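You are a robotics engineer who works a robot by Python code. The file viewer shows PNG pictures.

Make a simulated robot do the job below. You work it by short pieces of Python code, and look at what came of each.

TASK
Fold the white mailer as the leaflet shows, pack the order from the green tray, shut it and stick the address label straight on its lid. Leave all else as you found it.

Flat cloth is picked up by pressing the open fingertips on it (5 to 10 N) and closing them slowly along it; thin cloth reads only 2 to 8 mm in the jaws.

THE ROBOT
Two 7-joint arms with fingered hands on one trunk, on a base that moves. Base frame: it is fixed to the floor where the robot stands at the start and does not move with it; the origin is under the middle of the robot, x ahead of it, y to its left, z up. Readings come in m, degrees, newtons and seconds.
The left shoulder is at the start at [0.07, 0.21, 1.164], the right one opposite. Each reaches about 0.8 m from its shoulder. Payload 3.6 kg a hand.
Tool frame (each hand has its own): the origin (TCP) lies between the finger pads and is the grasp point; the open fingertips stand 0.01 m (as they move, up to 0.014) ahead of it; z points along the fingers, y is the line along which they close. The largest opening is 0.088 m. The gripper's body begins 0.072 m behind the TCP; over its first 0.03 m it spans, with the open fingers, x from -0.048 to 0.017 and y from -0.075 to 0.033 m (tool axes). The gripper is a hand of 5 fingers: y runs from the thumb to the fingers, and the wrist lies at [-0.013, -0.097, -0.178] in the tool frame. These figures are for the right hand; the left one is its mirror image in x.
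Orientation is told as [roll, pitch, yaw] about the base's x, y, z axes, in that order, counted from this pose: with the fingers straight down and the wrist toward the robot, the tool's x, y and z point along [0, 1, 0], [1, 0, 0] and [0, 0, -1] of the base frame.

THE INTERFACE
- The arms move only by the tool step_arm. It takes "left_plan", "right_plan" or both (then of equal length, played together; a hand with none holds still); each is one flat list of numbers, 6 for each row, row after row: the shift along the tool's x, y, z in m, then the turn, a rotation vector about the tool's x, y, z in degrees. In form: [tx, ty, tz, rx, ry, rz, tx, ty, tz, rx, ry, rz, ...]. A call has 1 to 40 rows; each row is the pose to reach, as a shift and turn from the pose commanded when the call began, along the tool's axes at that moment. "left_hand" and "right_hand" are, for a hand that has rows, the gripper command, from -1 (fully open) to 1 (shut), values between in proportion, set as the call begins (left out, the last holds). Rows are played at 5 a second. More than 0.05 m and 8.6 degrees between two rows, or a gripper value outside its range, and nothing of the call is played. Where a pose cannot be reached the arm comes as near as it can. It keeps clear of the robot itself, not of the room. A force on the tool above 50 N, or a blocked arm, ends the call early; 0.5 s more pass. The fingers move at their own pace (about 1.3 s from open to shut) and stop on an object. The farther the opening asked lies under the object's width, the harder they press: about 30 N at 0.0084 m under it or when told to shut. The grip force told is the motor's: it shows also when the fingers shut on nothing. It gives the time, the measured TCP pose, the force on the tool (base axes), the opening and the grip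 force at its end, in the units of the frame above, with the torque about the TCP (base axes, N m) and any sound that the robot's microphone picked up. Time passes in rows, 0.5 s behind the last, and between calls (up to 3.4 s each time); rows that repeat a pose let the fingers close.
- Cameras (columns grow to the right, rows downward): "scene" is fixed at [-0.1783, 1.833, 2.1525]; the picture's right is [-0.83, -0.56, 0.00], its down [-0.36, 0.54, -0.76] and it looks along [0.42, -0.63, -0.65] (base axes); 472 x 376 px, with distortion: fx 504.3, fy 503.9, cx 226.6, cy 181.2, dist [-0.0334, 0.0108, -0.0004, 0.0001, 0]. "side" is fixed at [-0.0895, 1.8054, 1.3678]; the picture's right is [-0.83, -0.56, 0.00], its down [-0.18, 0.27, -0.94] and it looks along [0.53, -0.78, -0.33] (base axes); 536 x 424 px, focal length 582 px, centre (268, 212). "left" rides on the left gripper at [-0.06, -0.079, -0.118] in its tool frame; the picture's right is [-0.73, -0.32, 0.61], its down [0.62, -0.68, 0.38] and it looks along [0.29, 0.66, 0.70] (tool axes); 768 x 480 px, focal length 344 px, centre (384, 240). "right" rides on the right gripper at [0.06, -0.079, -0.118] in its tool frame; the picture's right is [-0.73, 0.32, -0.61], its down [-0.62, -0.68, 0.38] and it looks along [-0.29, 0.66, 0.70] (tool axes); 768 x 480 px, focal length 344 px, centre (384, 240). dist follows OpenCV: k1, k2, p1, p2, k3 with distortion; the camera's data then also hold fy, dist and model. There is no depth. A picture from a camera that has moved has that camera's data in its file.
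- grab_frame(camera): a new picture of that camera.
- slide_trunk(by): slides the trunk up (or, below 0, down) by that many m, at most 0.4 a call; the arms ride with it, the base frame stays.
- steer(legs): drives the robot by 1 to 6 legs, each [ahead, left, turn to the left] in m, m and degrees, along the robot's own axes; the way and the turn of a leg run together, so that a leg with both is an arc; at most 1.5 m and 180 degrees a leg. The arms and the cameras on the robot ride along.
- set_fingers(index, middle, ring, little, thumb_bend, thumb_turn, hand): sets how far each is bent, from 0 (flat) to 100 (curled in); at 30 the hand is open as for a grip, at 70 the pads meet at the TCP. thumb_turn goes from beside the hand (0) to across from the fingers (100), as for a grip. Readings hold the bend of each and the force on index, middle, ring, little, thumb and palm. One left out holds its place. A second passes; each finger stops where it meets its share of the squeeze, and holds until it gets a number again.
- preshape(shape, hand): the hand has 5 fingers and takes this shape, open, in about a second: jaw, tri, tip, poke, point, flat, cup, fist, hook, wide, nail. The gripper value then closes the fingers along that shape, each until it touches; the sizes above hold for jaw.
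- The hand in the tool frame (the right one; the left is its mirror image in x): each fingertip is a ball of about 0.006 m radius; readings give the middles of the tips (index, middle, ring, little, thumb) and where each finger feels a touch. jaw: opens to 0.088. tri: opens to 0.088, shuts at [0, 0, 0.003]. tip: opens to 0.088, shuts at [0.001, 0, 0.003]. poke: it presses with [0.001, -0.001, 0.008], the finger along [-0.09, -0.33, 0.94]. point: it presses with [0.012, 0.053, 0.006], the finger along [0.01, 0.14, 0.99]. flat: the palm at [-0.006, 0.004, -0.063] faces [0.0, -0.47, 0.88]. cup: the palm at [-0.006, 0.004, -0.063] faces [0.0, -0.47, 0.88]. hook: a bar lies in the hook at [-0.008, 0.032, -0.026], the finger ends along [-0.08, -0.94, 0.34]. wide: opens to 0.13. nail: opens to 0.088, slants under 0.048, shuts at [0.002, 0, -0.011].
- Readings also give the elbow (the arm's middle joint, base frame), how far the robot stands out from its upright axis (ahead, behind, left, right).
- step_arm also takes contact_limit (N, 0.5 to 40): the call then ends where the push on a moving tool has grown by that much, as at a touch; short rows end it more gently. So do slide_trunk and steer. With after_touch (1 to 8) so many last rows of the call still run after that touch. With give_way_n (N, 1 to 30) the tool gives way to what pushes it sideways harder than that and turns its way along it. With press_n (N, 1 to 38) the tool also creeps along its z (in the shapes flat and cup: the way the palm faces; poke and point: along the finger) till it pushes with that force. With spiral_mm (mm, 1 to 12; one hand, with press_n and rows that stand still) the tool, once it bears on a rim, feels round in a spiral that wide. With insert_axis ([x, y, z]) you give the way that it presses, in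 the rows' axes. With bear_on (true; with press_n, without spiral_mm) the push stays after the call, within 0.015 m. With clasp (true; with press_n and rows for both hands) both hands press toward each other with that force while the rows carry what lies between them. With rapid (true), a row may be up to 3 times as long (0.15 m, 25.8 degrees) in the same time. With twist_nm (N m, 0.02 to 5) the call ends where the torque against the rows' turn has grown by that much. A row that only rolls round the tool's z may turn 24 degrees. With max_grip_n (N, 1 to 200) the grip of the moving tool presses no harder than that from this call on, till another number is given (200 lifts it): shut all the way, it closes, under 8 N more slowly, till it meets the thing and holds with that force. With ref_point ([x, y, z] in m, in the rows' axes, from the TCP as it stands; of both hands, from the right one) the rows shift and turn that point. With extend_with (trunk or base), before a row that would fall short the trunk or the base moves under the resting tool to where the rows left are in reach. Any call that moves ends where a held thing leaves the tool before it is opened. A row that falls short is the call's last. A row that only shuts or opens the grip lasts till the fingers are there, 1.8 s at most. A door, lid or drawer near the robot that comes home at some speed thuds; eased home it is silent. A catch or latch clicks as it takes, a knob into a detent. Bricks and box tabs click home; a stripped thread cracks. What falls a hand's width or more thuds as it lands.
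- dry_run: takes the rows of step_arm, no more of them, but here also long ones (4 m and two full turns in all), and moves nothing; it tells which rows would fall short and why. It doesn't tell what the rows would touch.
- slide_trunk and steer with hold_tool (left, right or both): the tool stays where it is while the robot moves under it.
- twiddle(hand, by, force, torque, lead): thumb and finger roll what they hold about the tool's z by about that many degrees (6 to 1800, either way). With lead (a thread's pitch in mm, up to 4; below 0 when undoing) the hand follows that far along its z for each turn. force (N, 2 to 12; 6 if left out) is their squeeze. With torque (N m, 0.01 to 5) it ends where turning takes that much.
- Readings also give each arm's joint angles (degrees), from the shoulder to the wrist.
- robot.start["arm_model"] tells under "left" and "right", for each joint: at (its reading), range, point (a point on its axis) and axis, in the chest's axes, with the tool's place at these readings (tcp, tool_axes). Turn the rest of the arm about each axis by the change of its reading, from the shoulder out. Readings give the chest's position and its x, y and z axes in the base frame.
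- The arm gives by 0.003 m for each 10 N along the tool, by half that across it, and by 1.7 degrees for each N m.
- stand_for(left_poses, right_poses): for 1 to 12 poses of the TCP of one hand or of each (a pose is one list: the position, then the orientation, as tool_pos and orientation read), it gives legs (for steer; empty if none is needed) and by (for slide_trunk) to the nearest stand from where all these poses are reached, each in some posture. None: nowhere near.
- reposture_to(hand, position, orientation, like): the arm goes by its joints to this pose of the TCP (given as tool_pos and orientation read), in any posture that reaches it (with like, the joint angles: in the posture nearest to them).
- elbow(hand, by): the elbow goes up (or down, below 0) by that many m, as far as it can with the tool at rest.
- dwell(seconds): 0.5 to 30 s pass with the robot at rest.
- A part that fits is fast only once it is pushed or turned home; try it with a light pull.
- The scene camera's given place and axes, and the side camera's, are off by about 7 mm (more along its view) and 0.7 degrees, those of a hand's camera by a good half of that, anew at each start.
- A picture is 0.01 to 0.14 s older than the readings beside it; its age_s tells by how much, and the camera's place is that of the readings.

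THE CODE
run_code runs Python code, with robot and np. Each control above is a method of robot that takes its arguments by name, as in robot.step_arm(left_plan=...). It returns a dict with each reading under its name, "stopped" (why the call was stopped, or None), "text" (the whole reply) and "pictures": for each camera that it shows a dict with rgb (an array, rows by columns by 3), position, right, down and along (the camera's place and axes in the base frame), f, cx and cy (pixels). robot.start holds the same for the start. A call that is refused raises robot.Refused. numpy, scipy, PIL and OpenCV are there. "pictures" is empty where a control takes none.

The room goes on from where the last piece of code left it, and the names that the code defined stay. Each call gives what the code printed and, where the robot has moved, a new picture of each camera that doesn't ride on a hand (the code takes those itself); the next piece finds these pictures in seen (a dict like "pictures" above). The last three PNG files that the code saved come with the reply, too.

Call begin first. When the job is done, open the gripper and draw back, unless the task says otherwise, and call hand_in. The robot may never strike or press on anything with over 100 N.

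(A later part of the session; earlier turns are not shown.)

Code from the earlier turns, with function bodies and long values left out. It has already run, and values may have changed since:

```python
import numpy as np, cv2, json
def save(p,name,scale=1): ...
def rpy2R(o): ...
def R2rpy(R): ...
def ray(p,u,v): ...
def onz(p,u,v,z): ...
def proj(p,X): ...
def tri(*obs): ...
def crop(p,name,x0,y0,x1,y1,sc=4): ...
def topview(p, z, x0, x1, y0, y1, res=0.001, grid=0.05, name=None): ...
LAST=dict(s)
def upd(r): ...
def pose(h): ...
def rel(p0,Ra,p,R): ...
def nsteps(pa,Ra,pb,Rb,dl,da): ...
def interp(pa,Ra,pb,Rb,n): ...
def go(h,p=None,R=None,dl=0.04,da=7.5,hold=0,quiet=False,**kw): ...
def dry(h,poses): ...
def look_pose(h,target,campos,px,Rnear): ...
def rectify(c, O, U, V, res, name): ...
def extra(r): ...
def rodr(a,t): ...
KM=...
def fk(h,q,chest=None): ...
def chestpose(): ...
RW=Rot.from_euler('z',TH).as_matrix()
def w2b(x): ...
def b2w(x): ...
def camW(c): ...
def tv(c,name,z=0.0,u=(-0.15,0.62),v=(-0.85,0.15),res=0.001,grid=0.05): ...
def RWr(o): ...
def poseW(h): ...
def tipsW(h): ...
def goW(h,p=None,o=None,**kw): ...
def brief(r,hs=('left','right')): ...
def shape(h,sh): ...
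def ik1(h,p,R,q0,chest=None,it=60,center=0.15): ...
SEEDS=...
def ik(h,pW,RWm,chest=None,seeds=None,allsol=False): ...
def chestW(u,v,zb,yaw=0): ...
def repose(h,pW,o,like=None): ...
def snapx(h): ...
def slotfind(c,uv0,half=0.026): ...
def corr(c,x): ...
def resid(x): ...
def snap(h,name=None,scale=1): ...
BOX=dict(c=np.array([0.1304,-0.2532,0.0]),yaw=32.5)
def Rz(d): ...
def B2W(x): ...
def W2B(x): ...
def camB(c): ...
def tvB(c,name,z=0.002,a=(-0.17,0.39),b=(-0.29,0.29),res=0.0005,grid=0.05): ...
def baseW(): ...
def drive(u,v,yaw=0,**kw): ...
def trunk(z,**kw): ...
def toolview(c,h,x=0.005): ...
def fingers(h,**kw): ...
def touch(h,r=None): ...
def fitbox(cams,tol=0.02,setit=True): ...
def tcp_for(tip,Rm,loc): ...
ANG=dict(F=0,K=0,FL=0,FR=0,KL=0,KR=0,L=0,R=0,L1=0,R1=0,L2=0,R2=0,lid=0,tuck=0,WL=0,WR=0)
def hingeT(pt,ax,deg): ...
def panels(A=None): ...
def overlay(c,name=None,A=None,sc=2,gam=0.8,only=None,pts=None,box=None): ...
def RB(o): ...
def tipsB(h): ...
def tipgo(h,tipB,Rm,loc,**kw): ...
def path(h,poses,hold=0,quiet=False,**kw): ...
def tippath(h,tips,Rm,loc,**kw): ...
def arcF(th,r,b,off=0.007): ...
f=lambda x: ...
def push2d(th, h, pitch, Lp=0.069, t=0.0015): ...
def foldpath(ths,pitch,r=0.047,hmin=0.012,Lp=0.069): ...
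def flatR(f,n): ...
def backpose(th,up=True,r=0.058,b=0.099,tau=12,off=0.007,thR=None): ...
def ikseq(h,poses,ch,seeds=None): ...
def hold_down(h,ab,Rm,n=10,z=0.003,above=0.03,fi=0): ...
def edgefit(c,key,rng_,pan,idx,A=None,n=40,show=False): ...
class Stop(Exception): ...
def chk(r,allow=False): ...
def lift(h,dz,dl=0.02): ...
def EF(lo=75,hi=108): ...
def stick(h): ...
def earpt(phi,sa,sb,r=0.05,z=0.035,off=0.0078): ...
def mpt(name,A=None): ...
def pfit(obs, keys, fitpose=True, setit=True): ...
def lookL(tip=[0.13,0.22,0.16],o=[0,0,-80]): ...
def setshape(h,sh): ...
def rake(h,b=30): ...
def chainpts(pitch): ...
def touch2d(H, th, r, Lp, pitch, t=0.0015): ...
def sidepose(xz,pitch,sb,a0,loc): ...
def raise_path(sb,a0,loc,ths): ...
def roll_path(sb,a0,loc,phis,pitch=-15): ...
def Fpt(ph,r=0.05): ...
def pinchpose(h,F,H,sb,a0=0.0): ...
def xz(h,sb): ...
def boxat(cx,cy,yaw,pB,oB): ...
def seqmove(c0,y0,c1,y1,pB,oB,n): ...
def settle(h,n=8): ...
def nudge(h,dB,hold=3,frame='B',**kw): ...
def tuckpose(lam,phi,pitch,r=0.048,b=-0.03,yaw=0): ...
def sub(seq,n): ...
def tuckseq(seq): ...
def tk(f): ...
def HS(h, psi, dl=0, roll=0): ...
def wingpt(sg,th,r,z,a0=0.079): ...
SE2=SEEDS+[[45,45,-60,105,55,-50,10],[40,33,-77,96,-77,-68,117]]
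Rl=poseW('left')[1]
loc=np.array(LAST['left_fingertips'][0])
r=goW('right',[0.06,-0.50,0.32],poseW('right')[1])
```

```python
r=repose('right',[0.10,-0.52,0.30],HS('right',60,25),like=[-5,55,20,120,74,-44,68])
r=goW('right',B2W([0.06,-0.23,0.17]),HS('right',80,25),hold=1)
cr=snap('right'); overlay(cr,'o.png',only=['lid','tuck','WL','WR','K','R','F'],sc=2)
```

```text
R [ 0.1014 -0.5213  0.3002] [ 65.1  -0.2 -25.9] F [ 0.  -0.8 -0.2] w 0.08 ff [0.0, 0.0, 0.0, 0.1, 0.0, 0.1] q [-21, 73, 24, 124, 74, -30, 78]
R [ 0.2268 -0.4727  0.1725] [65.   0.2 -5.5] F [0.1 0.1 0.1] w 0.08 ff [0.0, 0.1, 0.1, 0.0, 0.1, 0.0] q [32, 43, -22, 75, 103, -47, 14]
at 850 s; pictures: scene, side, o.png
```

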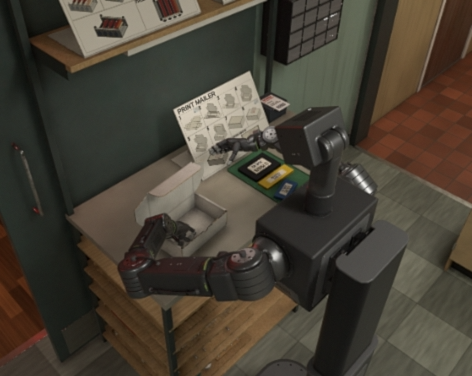

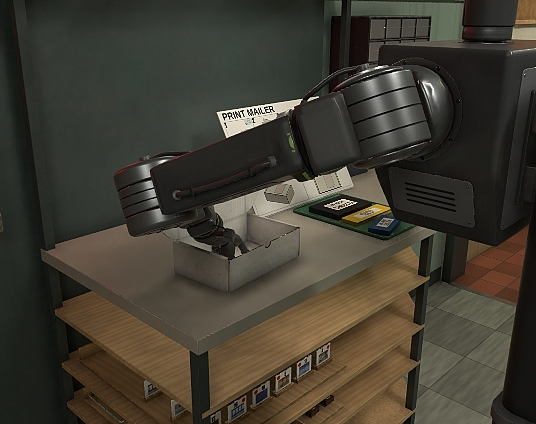

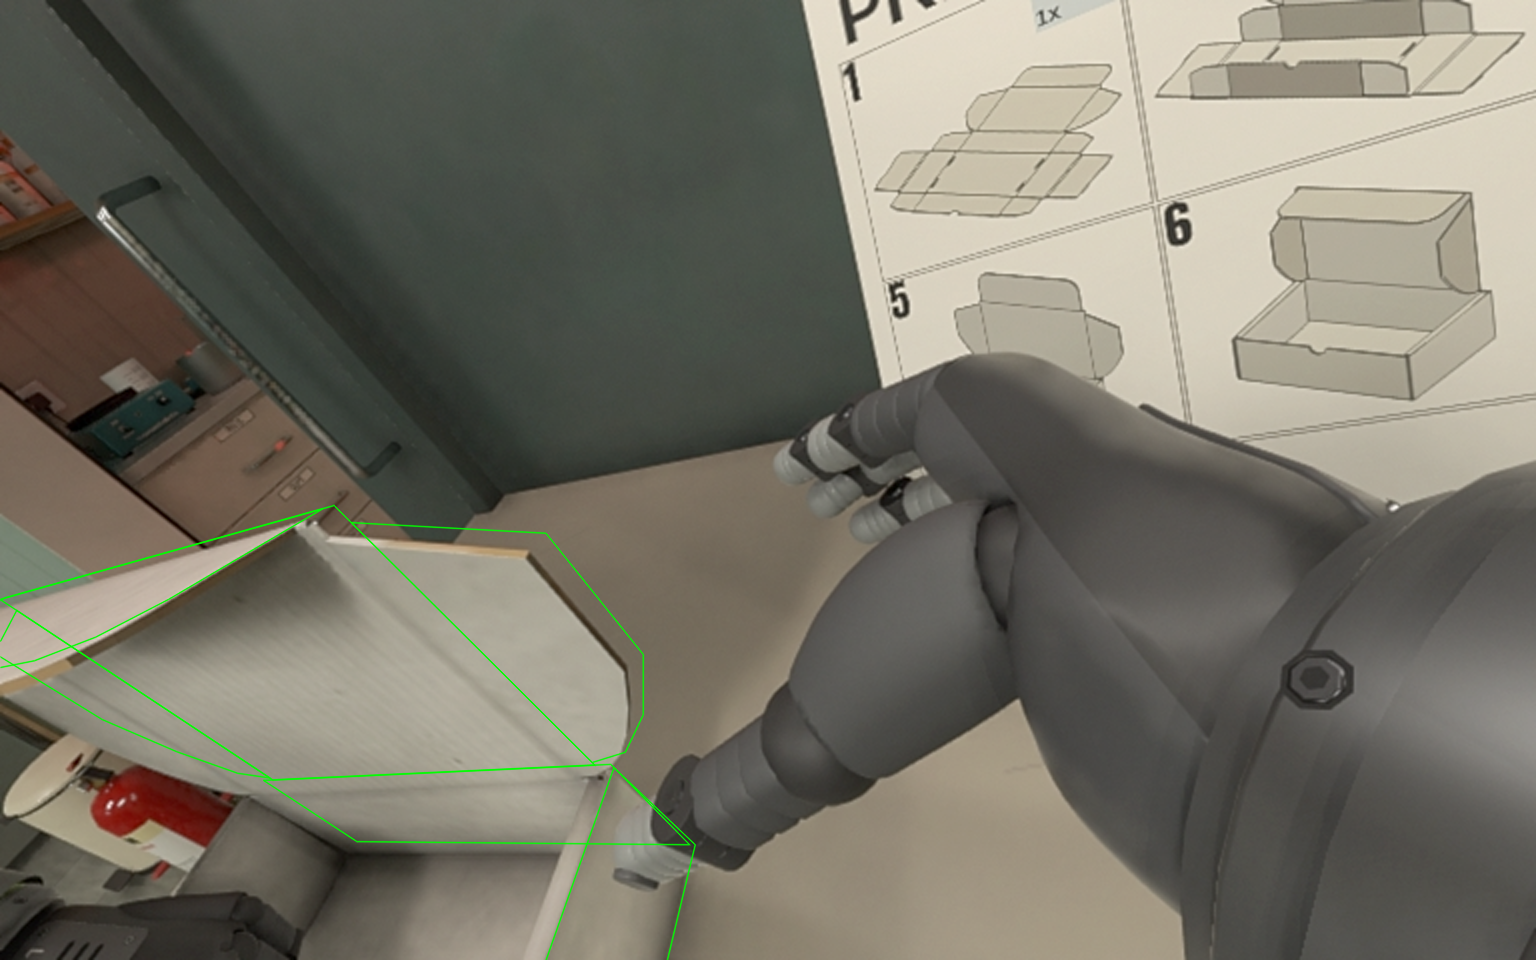

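```python
pfit([(cr,('lid',1),(312,520),2),(cr,('WR',4),(528,552),2),(cr,('WR',3),(626,668),2),(cr,('WR',5),(330,538),2),(cr,('K',1),(603,774),2),(cr,[0.074,0.1075,0.003],(343,853),2)],['lid','WR'])
overlay(cr,'o.png',only=['lid','tuck','WL','WR','K','R','F'],sc=2,box=(0,200,420,480))
print(panels()['WR'][1])
```

```text
pose [ 0.1456 -0.2481] 5.3 {'lid': 0.8, 'WR': 1.6} px [0.5 1.3 1.1 0.2 1.7 3. ]
[[ 0.077  -0.105   0.073 ]
 [ 0.0765 -0.125   0.079 ]
 [ 0.0763 -0.147   0.102 ]
 [ 0.0762 -0.166   0.134 ]
 [ 0.077  -0.166   0.189 ]
 [ 0.0789 -0.105   0.208 ]]
at 850 s; pictures: o.png
```

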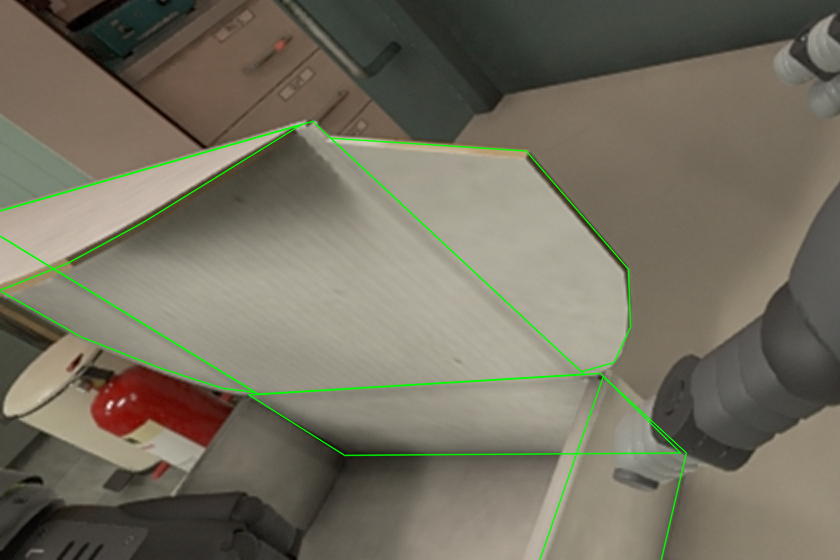

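```python
def wp(h,th,ps,r=0.043,z=0.163,dl=25):
    sg=-1 if h=='right' else 1
    return B2W(wingpt(sg,th,r,z,0.0775)),HS(h,-sg*ps,dl)
r=chk(path('right',[wp('right',0,80,r=0.09),wp('right',0,80)],hold=1,right_hand=-0.4))
r=goW('right',hold=9,right_hand=1,max_grip_n=14); print(tipsB('right'))
r=path('right',[wp('right',th,80-th*0.6) for th in range(5,56,5)],hold=2); print(tipsB('right'))
cr=snap('right'); overlay(cr,'o.png',A={'WR':55},only=['lid','tuck','WL','WR','K','R','F'],sc=2)
```

```text
R [ 0.2353 -0.3894  0.1612] [64.9 -0.2 -4.7] F [-0.6  0.8 -0.5] w 0.0605 ff [0.0, 0.0, 0.0, 0.0, 0.0, 0.0] q [35, 37, -29, 78, 93, -40, 23]
R [ 0.2365 -0.3891  0.1605] [64.9 -0.1 -4.6] F [-0.6 -1.1  0.2] w 0.0 ff [10.1, 3.2, 1.8, 0.0, 15.3, 0.0] q [35, 37, -29, 78, 93, -40, 23]
[[ 0.0782 -0.142   0.1679]
 [ 0.0792 -0.1498  0.1526]
 [ 0.0798 -0.1589  0.1394]
 [ 0.0742 -0.173   0.1322]
 [ 0.0686 -0.1445  0.1601]]
R [ 0.1996 -0.3745  0.1608] [ 65.3   0.2 -38. ] F [ 2.2 -3.9 -3.5] w 0.0 ff [12.2, 5.6, 0.2, 0.0, 13.7, 0.1] q [13, 24, -17, 111, 12, -45, 91]
[[ 0.0468 -0.1281  0.1643]
 [ 0.0423 -0.1331  0.1489]
 [ 0.0365 -0.1396  0.1401]
 [ 0.026  -0.1491  0.1323]
 [ 0.038  -0.1233  0.1602]]
at 861 s; pictures: scene, side, o.png
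```

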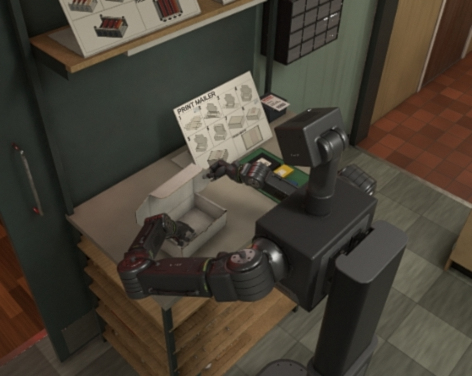

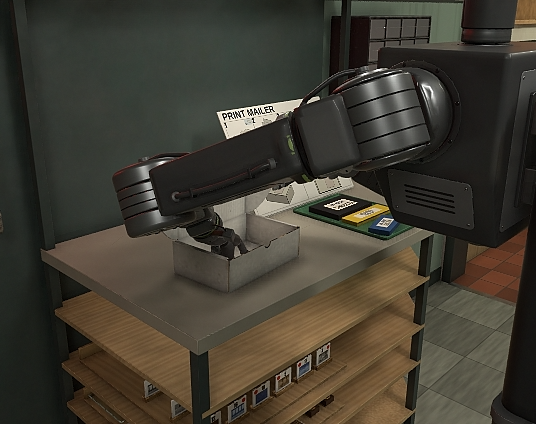

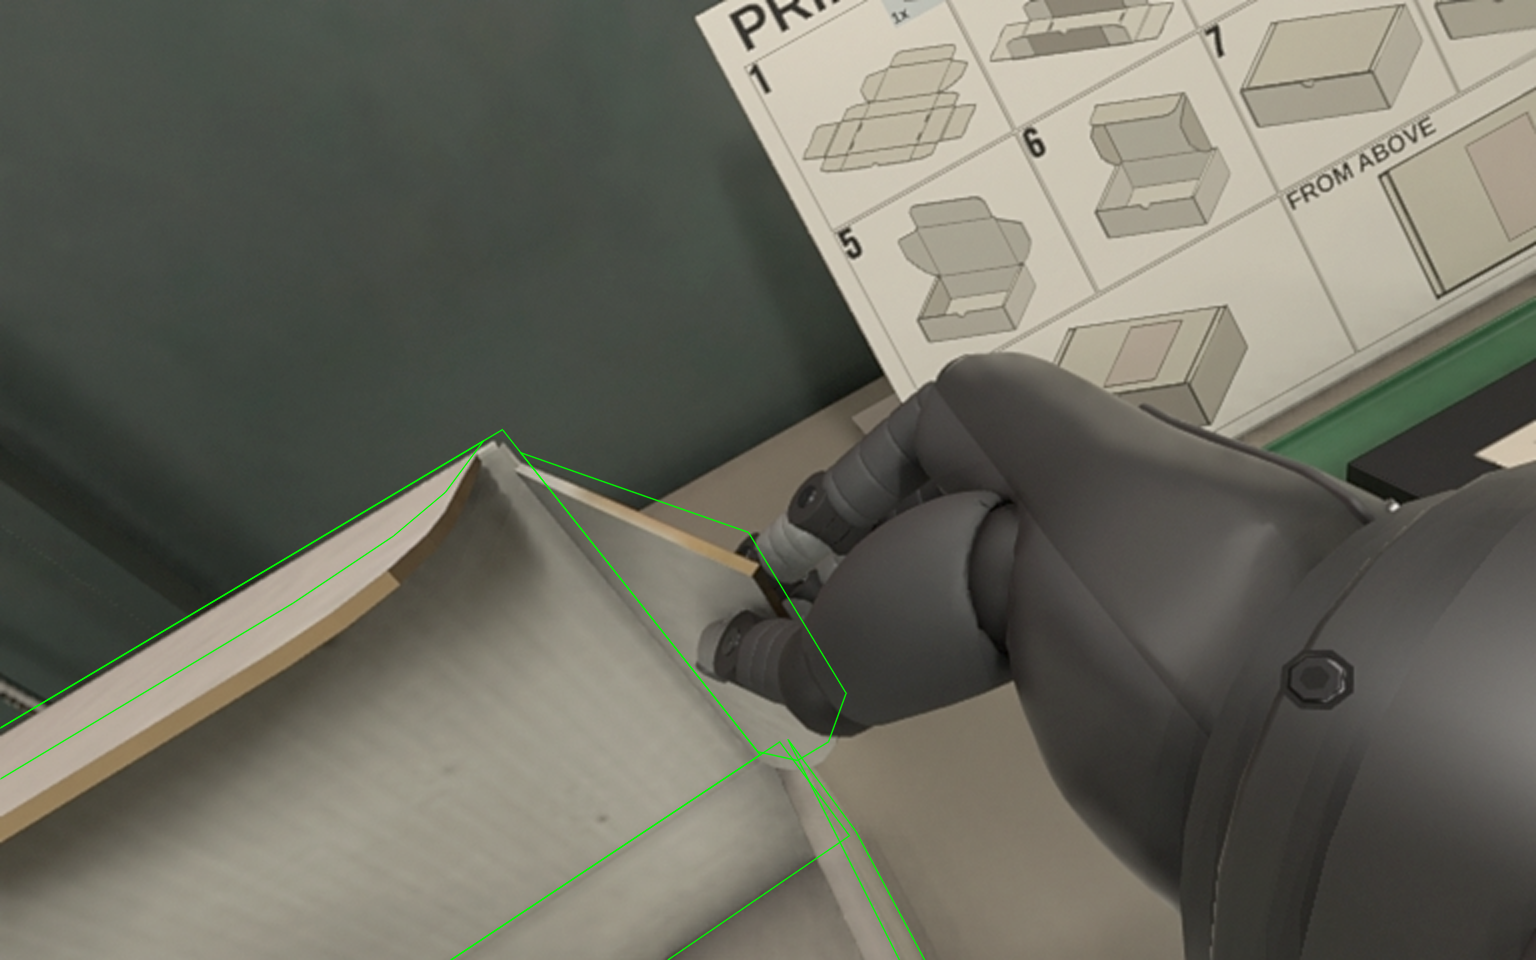

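```python
seq=[wp('right',th,47-(th-55)*0.65) for th in range(60,111,5)]
print(dry('right',[(w2b(p),RW@R) for p,R in seq])['text'][:600])
r=path('right',seq,hold=2); print(tipsB('right')); brief(r,('left',))
cr=snap('right'); overlay(cr,'o.png',A={'WR':110},only=['lid','tuck','WL','WR','K','R','F'],sc=2)
cl=snap('left','l.png')
```

```text
every row is in reach
right fingertips at the last pose, as now bent (base frame): [[0.63, 0.798, 1.017], [0.622, 0.797, 1.003], [0.614, 0.796, 0.994], [0.6, 0.795, 0.986], [0.625, 0.807, 1.014]]
R [ 0.1901 -0.3344  0.1647] [ 65.3  -0.4 -73.5] F [ 2.8 -3.2 -2.7] w 0.0 ff [11.3, 4.7, 0.2, 0.1, 12.4, 0.0] q [13, 0, -28, 108, -46, -71, 122]
[[ 0.043  -0.0937  0.1672]
 [ 0.0371 -0.0933  0.1561]
 [ 0.0269 -0.0941  0.144 ]
 [ 0.0128 -0.0959  0.1362]
 [ 0.0366 -0.0831  0.1649]]
L [ 0.1227 -0.1918  0.0074] [ -0.3  -1.6 -75.9] F [-2.4  4.2 11.2] w 0.0807 ff [11.2, 0.1, 0.0, 0.1, 0.1, 0.1] q [66, 29, -94, 80, 94, -37, -36]
at 864 s; pictures: scene, side, o.png, l.png
```

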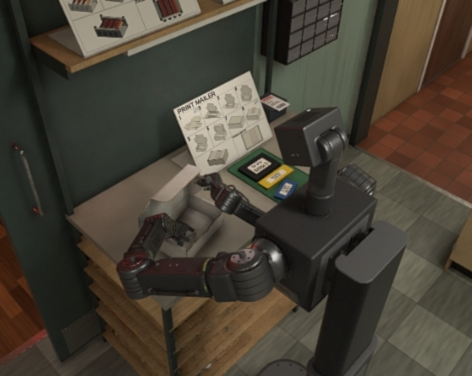

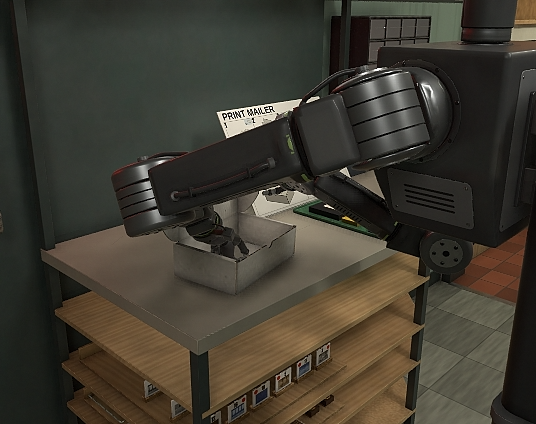

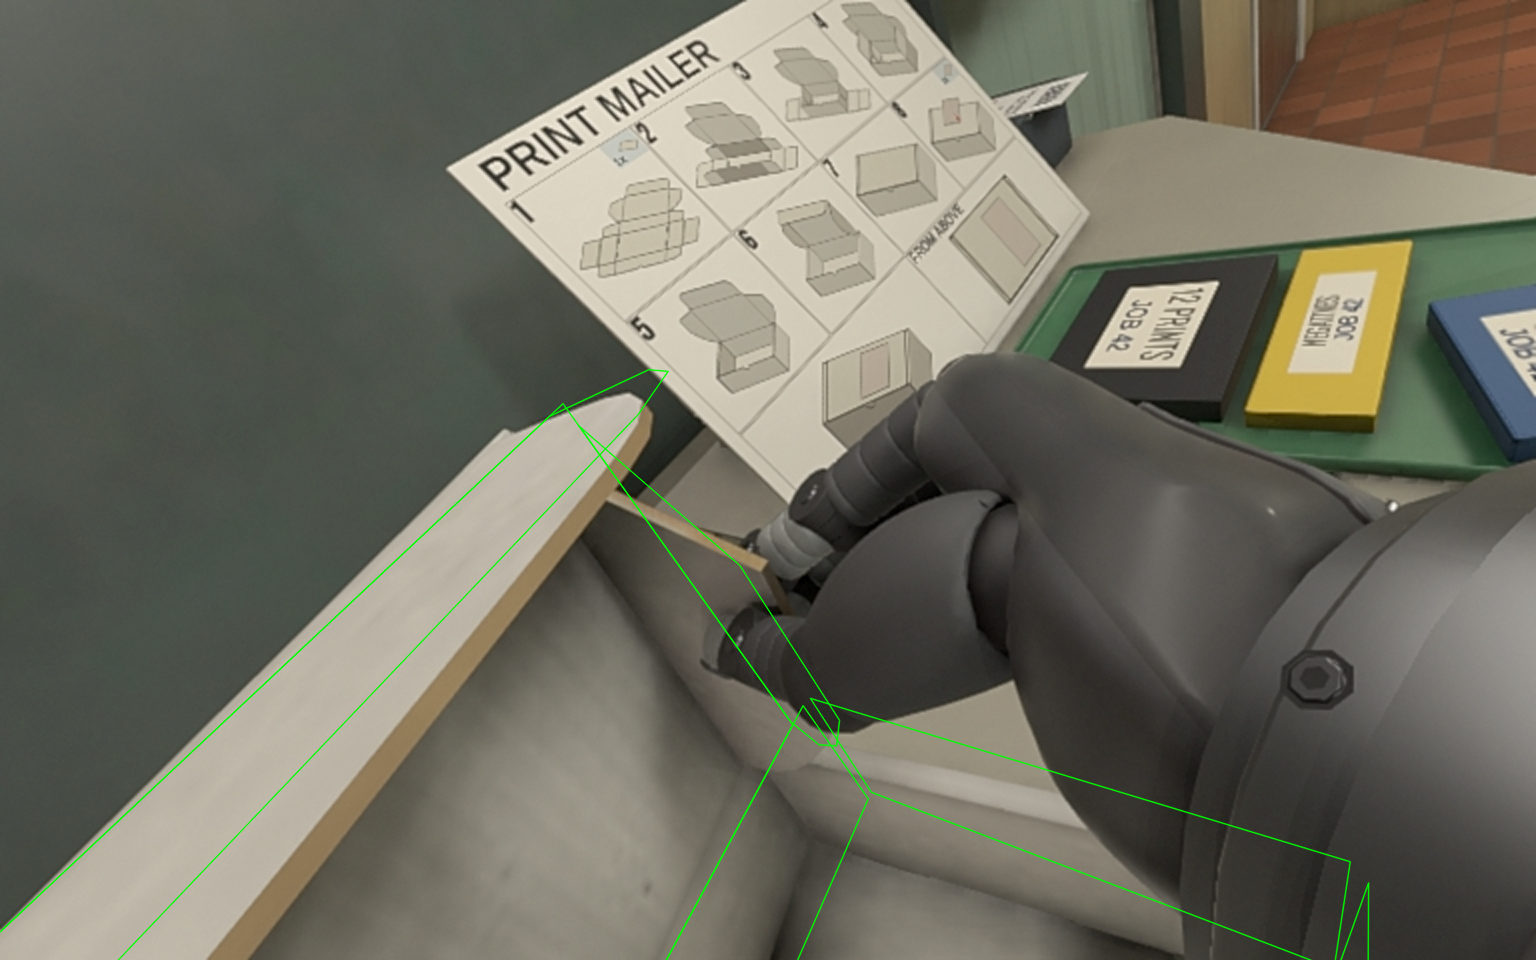

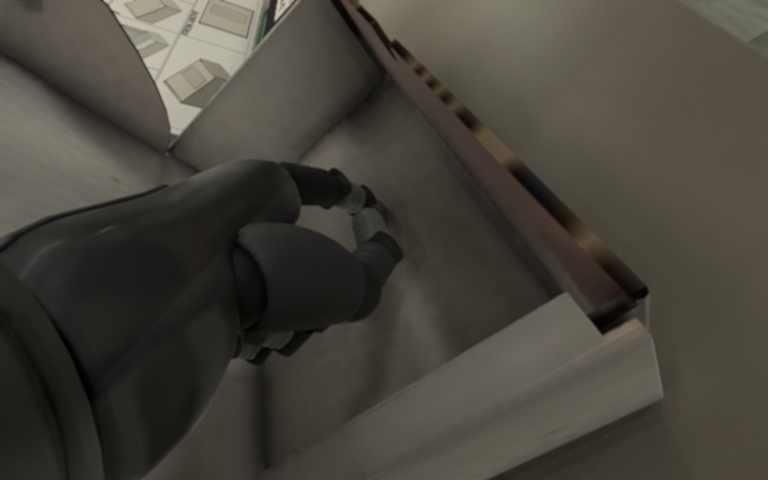

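```python
print(b2w(LAST['right_elbow']))
pfit([(cr,('lid',1),(505,430),2),(cr,('WR',4),(766,565),2),(cr,[0.074,-0.1075,0.003],(808,842),2),(cl,[-0.074,-0.1075,0.003],(388,72),1),(cl,[-0.072,0.1075,0.072],(570,293),1),(cl,[-0.075,0.117,0.0],(662,396),1)],['lid','WR'])
overlay(cr,'o.png',only=['lid','tuck','WL','WR','K','R','F'],sc=2)
overlay(cl,'l.png',only=['lid','WR','K','R','F','L','base'],sc=1.5);
```

```text
[-0.2322 -0.4197  0.1096]
pose [ 0.1435 -0.2378] 12.4 {'lid': 5.2, 'WR': 93.8} px [13.3  0.4  6.   6.9 11.7 12.5]
at 864 s; pictures: o.png, l.png
```

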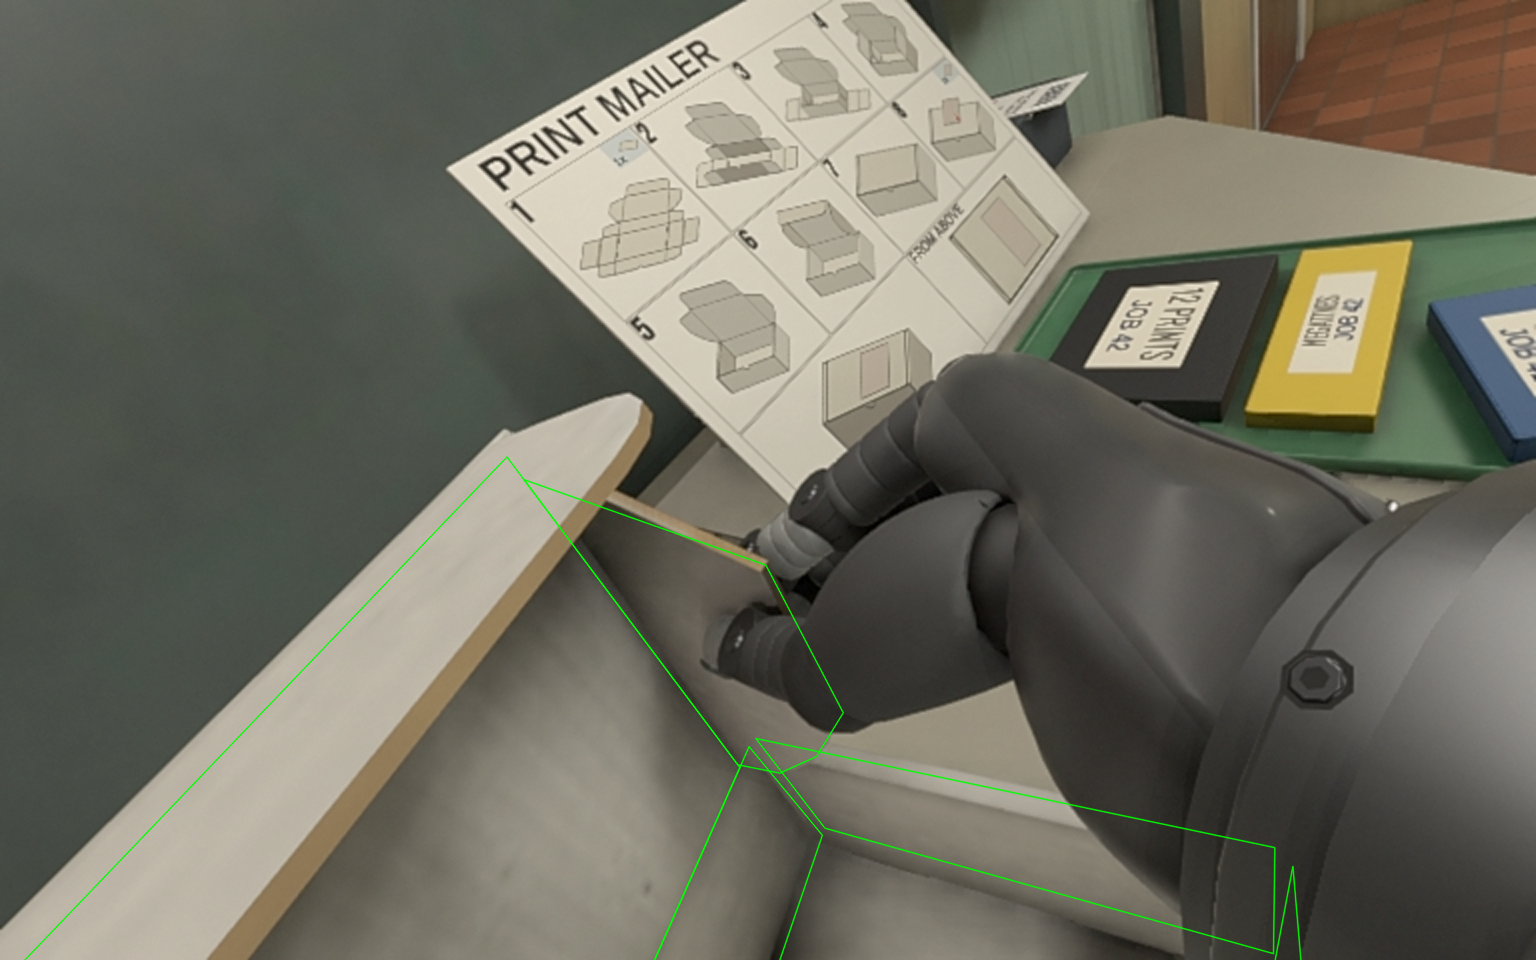

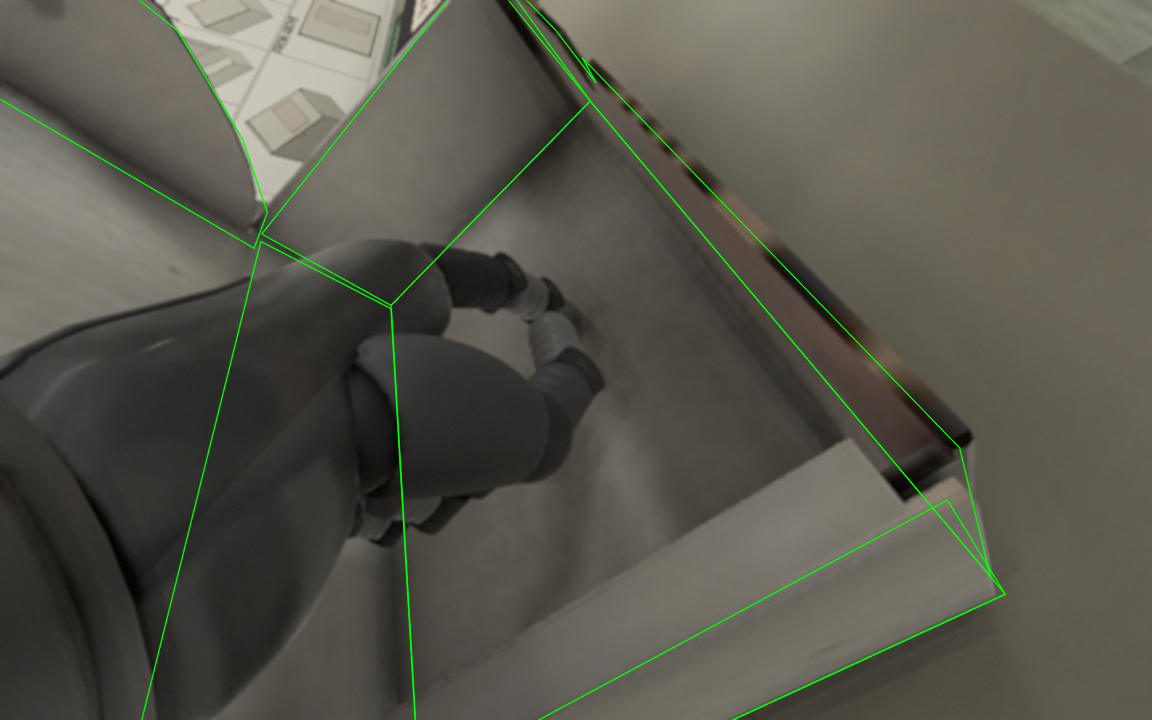

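```python
BOX.update(c=np.array([0.1456,-0.2481,0]),yaw=5.3)
seq=[wp('right',th,ps,z=0.160) for th,ps in [(100,17),(90,22),(80,27),(70,32),(62,36),(55,40)]]
r=path('right',seq,hold=3); print(tipsB('right')); brief(r,('left',)); print(RW.T@np.array(r['right_ft_torque']))
cr=snap('right'); overlay(cr,'o.png',A={'WR':55,'lid':1},only=['lid','tuck','WL','WR','K','R','F'],sc=2)
cl=snap('left'); overlay(cl,'l.png',A={'WR':55,'lid':1},only=['lid','WR','K','R','F','L','base'],sc=1.5);
```

```text
R [ 0.1999 -0.3719  0.1599] [ 64.8   0.2 -44.7] F [0.8 1.6 0. ] w 0.0 ff [10.1, 3.4, 1.1, 0.1, 14.7, 0.0] q [15, 26, -23, 112, -2, -50, 108]
[[ 0.0464 -0.1259  0.163 ]
 [ 0.0448 -0.1309  0.1498]
 [ 0.0364 -0.1374  0.1399]
 [ 0.0245 -0.1447  0.1316]
 [ 0.039  -0.1213  0.1593]]
L [ 0.1221 -0.1952  0.0038] [ -0.2  -1.9 -76.1] F [-1.9 -0.2 11.7] w 0.0 ff [11.6, 0.0, 0.0, 0.0, 0.0, 0.1] q [65, 29, -93, 79, 94, -37, -37]
[-0.0295 -0.0052  0.    ]
at 867 s; pictures: scene, side, o.png, l.png
```

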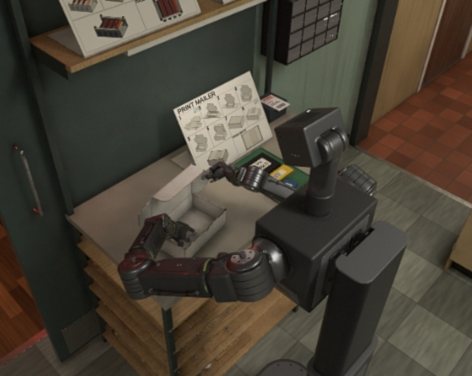

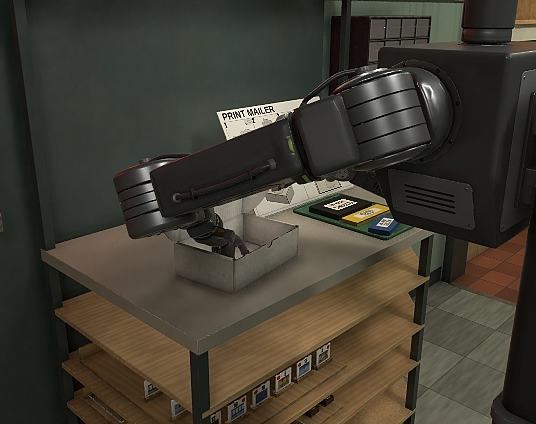

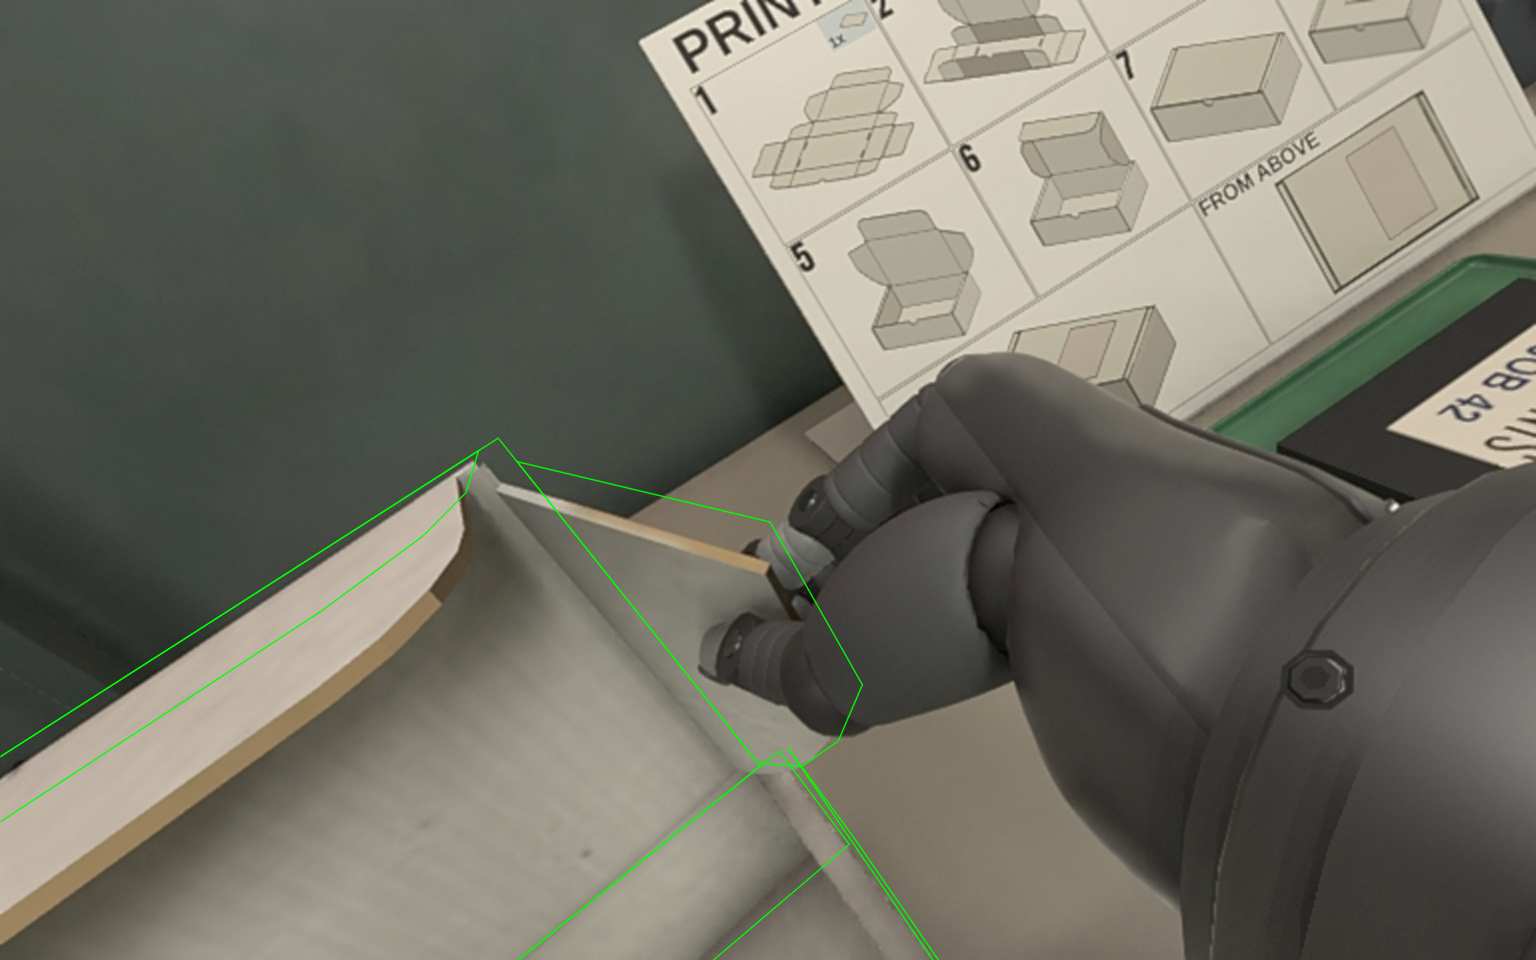

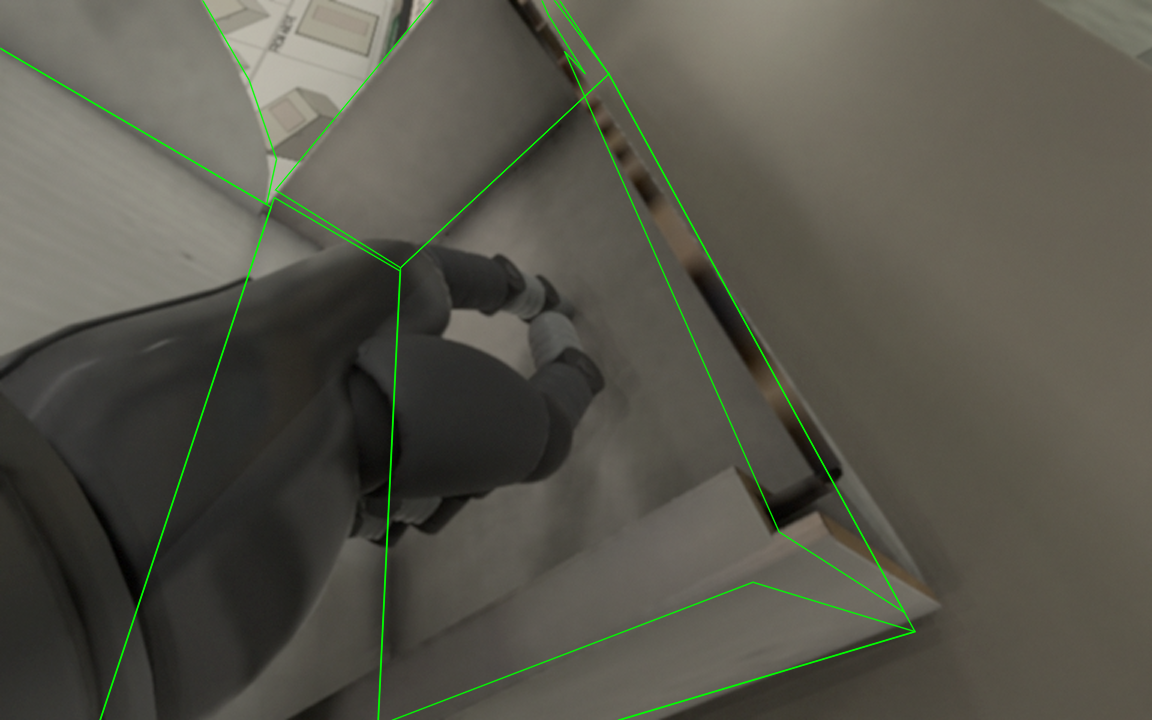

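```python
r=nudge('left',[-0.005,0,0.02],hold=0,dl=0.01,quiet=True)
r=nudge('left',[-0.02,0,0.075],hold=0,dl=0.02); print(tipsB('left')[0])
r=nudge('left',[-0.03,0.12,0.05],hold=0,dl=0.03)
r=goW('left',[0.08,0.03,0.28],poseW('left')[1])
setshape('left','jaw')
SE2L=SE2
print(ik('left',[0.10,0.03,0.28],HS('left',-65,25),seeds=SE2,allsol=True)[:4])
seq=[wp('left',th,80-th*0.62) for th in (0,25,50,75,105)]
print(ikseq('left',seq,None,SE2))
```

```text
L [ 0.0994 -0.1968  0.0923] [ -0.1  -0.3 -75.7] F [ 0.1 -1.1 -0.8] w 0.0805 ff [0.1, 0.0, 0.0, 0.0, 0.1, 0.0] q [75, 35, -94, 96, 88, -43, -19]
[-0.0436  0.0018  0.0918]
L [ 0.0571 -0.0791  0.1427] [  0.   -0.5 -75.9] F [ 0.  -0.6 -0.2] w 0.0805 ff [0.1, 0.1, 0.1, 0.0, 0.0, 0.1] q [78, 59, -90, 112, 98, -48, -30]
L [0.0809 0.0334 0.2773] [ -0.1  -0.4 -75.9] F [ 0.  -0.1  0.3] w 0.0805 ff [0.0, 0.0, 0.0, 0.0, 0.0, 0.0] q [90, 68, -81, 102, 118, -72, -45]
left jaw [30.0, 30.0, 30.0, 31.0, 35.0, 97.0] [[-0.0056, 0.0497, 0.0016], [0.0097, 0.0494, 0.0035], [0.0227, 0.05, -0.0005], [0.0357, 0.0472, -0.0162], [0.0004, -0.05, 0.0007]]
[(np.float64(13.0), [-6, 66, 5, 131, 46, -38, 100], array([-0.31,  0.27,  0.28])), (np.float64(13.0), [-2, 53, 9, 131, 50, -48, 87], array([-0.31,  0.24,  0.22])), (np.float64(13.0), [-3, 57, 8, 131, 49, -45, 91], array([-0.31,  0.25,  0.24])), (np.float64(13.0), [-2, 53, 9, 131, 50, -48, 87], array([-0.31,  0.24,  0.22]))]
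(8.6, [[31, 42, -38, 97, 56, -27, 69], [10, -14, -27, 102, -64, -71, 125]])
at 876 s; pictures: scene, side
```

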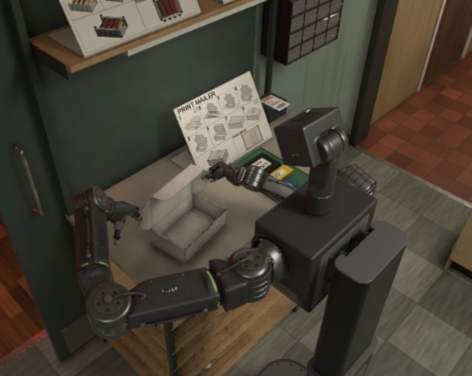

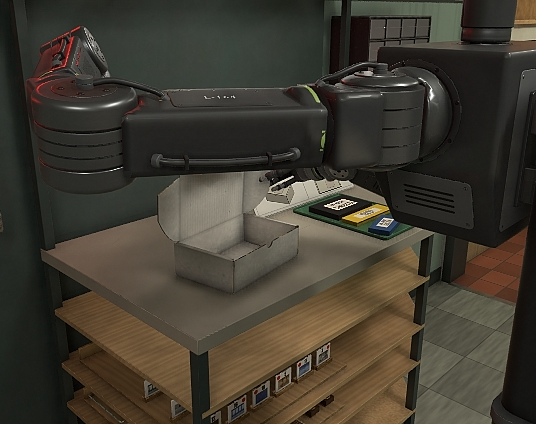

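```python
r=repose('left',[0.12,0.05,0.27],HS('left',-70,25),like=[5,55,0,120,60,-40,80])
BOX.update(c=np.array([0.1445,-0.244,0]),yaw=8.0)
r=goW('left',B2W([0.06,0.235,0.17]),HS('left',-80,25),hold=1,left_hand=-1)
ANG.update(lid=4,WR=55)
cl=snap('left'); overlay(cl,'l.png',only=['lid','tuck','WL','WR','K','L','F'],sc=2);
```

```text
L [0.1202 0.0496 0.2683] [-65.    0.   25.2] F [-0.1  0.5  0.8] w 0.0805 ff [0.0, 0.0, 0.0, 0.0, 0.0, 0.1] q [-3, 71, 1, 122, 63, -28, 84]
L [ 0.1704 -0.0042  0.172 ] [-65.1   0.2  18. ] F [-0.4  1.   0.4] w 0.0805 ff [0.1, 0.0, 0.0, 0.0, 0.1, 0.0] q [18, 55, -26, 104, 70, -24, 61]
at 884 s; pictures: scene, side, l.png
```

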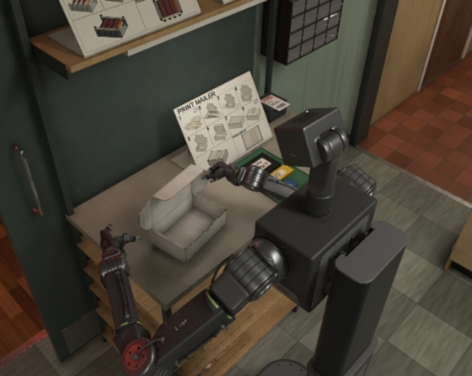

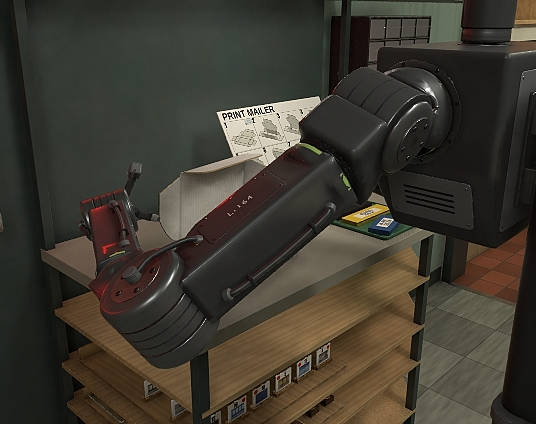

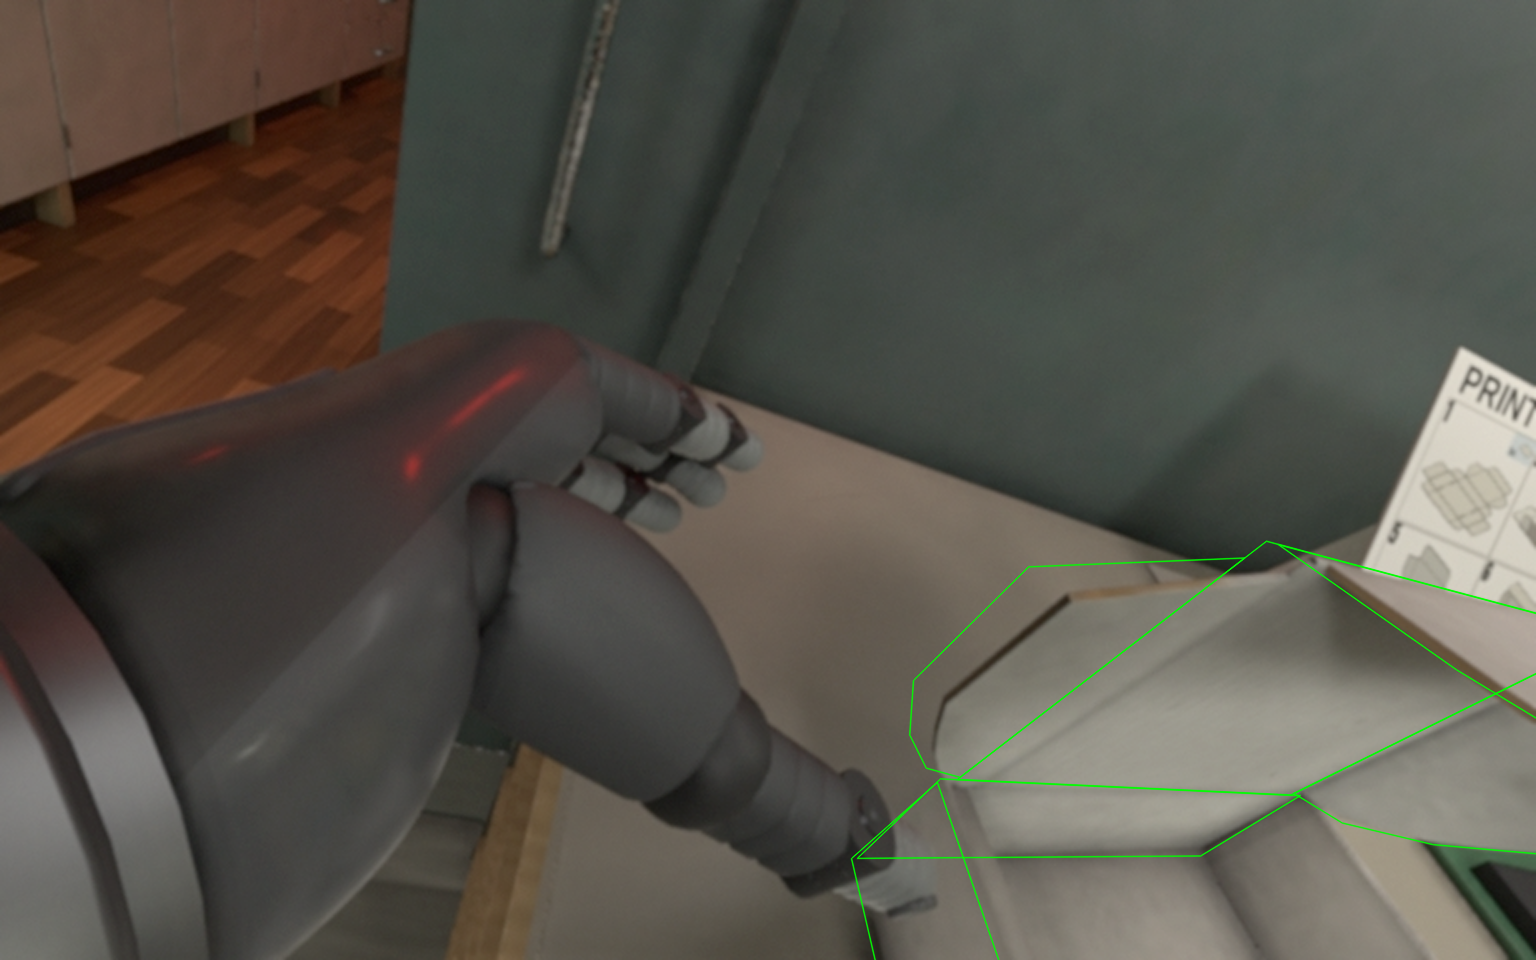

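```python
pfit([(cl,('lid',2),(1312,556),2),(cl,('WL',4),(1069,597),2),(cl,('WL',3),(945,700),2),(cl,('K',2),(955,782),2),(cl,[0.074,-0.1075,0.003],(1205,855),2),(cl,('lid',0),(1308,795),2)],['lid','WL'])
print(panels()['WL'][1], panels()['lid'][1])
overlay(cl,'l.png',only=['lid','tuck','WL','WR','K','L','F'],sc=2,box=(400,240,768,480));
```

```text
pose [ 0.1456 -0.2541] 8.1 {'lid': 6.0, 'WL': 2.5} px [5.6 0.9 0.4 3.2 1.8 2.8]
[[0.0768 0.105  0.073 ]
 [0.0755 0.125  0.0789]
 [0.0728 0.147  0.1017]
 [0.0695 0.1659 0.1336]
 [0.0654 0.1659 0.1884]
 [0.0666 0.105  0.2076]] [[ 0.077  -0.105   0.071 ]
 [ 0.066  -0.105   0.2146]
 [ 0.066   0.105   0.2146]
 [ 0.077   0.105   0.071 ]]
at 884 s; pictures: l.png
```

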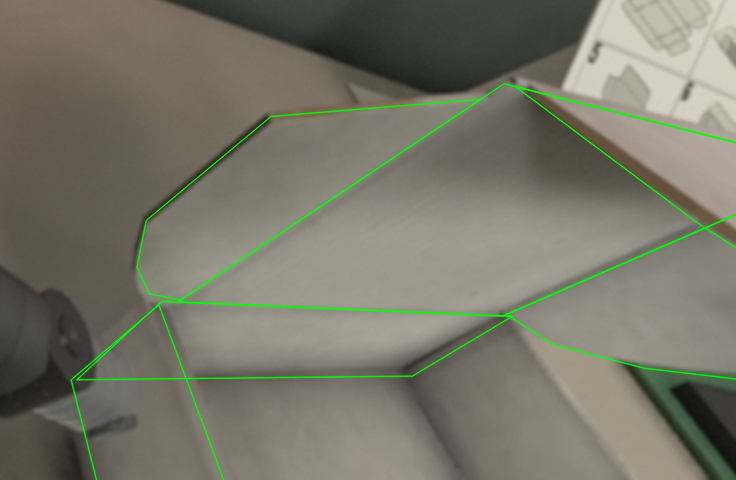

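```python
def wp(h,th,ps,r=0.043,z=0.163,dl=25,a0=0.0705):
    sg=-1 if h=='right' else 1
    return B2W(wingpt(sg,th,r,z,a0)),HS(h,-sg*ps,dl)
r=chk(path('left',[wp('left',0,80,r=0.09),wp('left',0,80)],hold=1,left_hand=-0.4))
r=goW('left',hold=9,left_hand=1,max_grip_n=14); print(tipsB('left'))
r=path('left',[wp('left',th,80-th*0.7,z=0.161) for th in range(5,56,5)],hold=2); print(tipsB('left')); brief(r,('right',)); print(b2w(r['left_elbow']))
cl=snap('left'); overlay(cl,'l.png',A={'WL':55},only=['lid','tuck','WL','WR','K','L','F'],sc=2);
```

```text
L [ 0.1969 -0.0968  0.1643] [-64.7  -0.1  18.4] F [ 0.3 -0.1 -0.4] w 0.0602 ff [0.0, 0.0, 0.0, 0.1, 0.1, 0.1] q [23, 37, -28, 103, 45, -34, 73]
L [ 0.1968 -0.0969  0.1643] [-64.8  -0.3  18.3] F [ 0.6 -1.  -0.3] w 0.0003 ff [5.5, 2.7, 3.1, 1.2, 12.3, 0.0] q [23, 37, -28, 103, 45, -34, 73]
[[0.0748 0.1443 0.1656]
 [0.0752 0.1503 0.1556]
 [0.0747 0.158  0.1433]
 [0.0737 0.1737 0.1368]
 [0.0645 0.1444 0.1634]]
L [ 0.1603 -0.1189  0.1606] [-65.    0.   56.8] F [-2.2  2.5  0.3] w 0.0011 ff [6.1, 3.4, 2.6, 1.6, 11.9, 0.0] q [6, 6, -24, 118, -28, -60, 108]
[[0.0376 0.1298 0.1619]
 [0.0345 0.135  0.1521]
 [0.0293 0.1404 0.14  ]
 [0.0179 0.1517 0.1322]
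 [0.0295 0.1234 0.1597]]
R [ 0.2017 -0.3726  0.1605] [ 64.5   0.4 -44.6] F [ 0.8 -2.3  0.6] w 0.0 ff [10.5, 5.3, 0.0, 0.0, 13.5, 0.0] q [15, 27, -24, 112, -1, -50, 108]
[-0.2748  0.0126  0.0953]
at 895 s; pictures: scene, side, l.png
```

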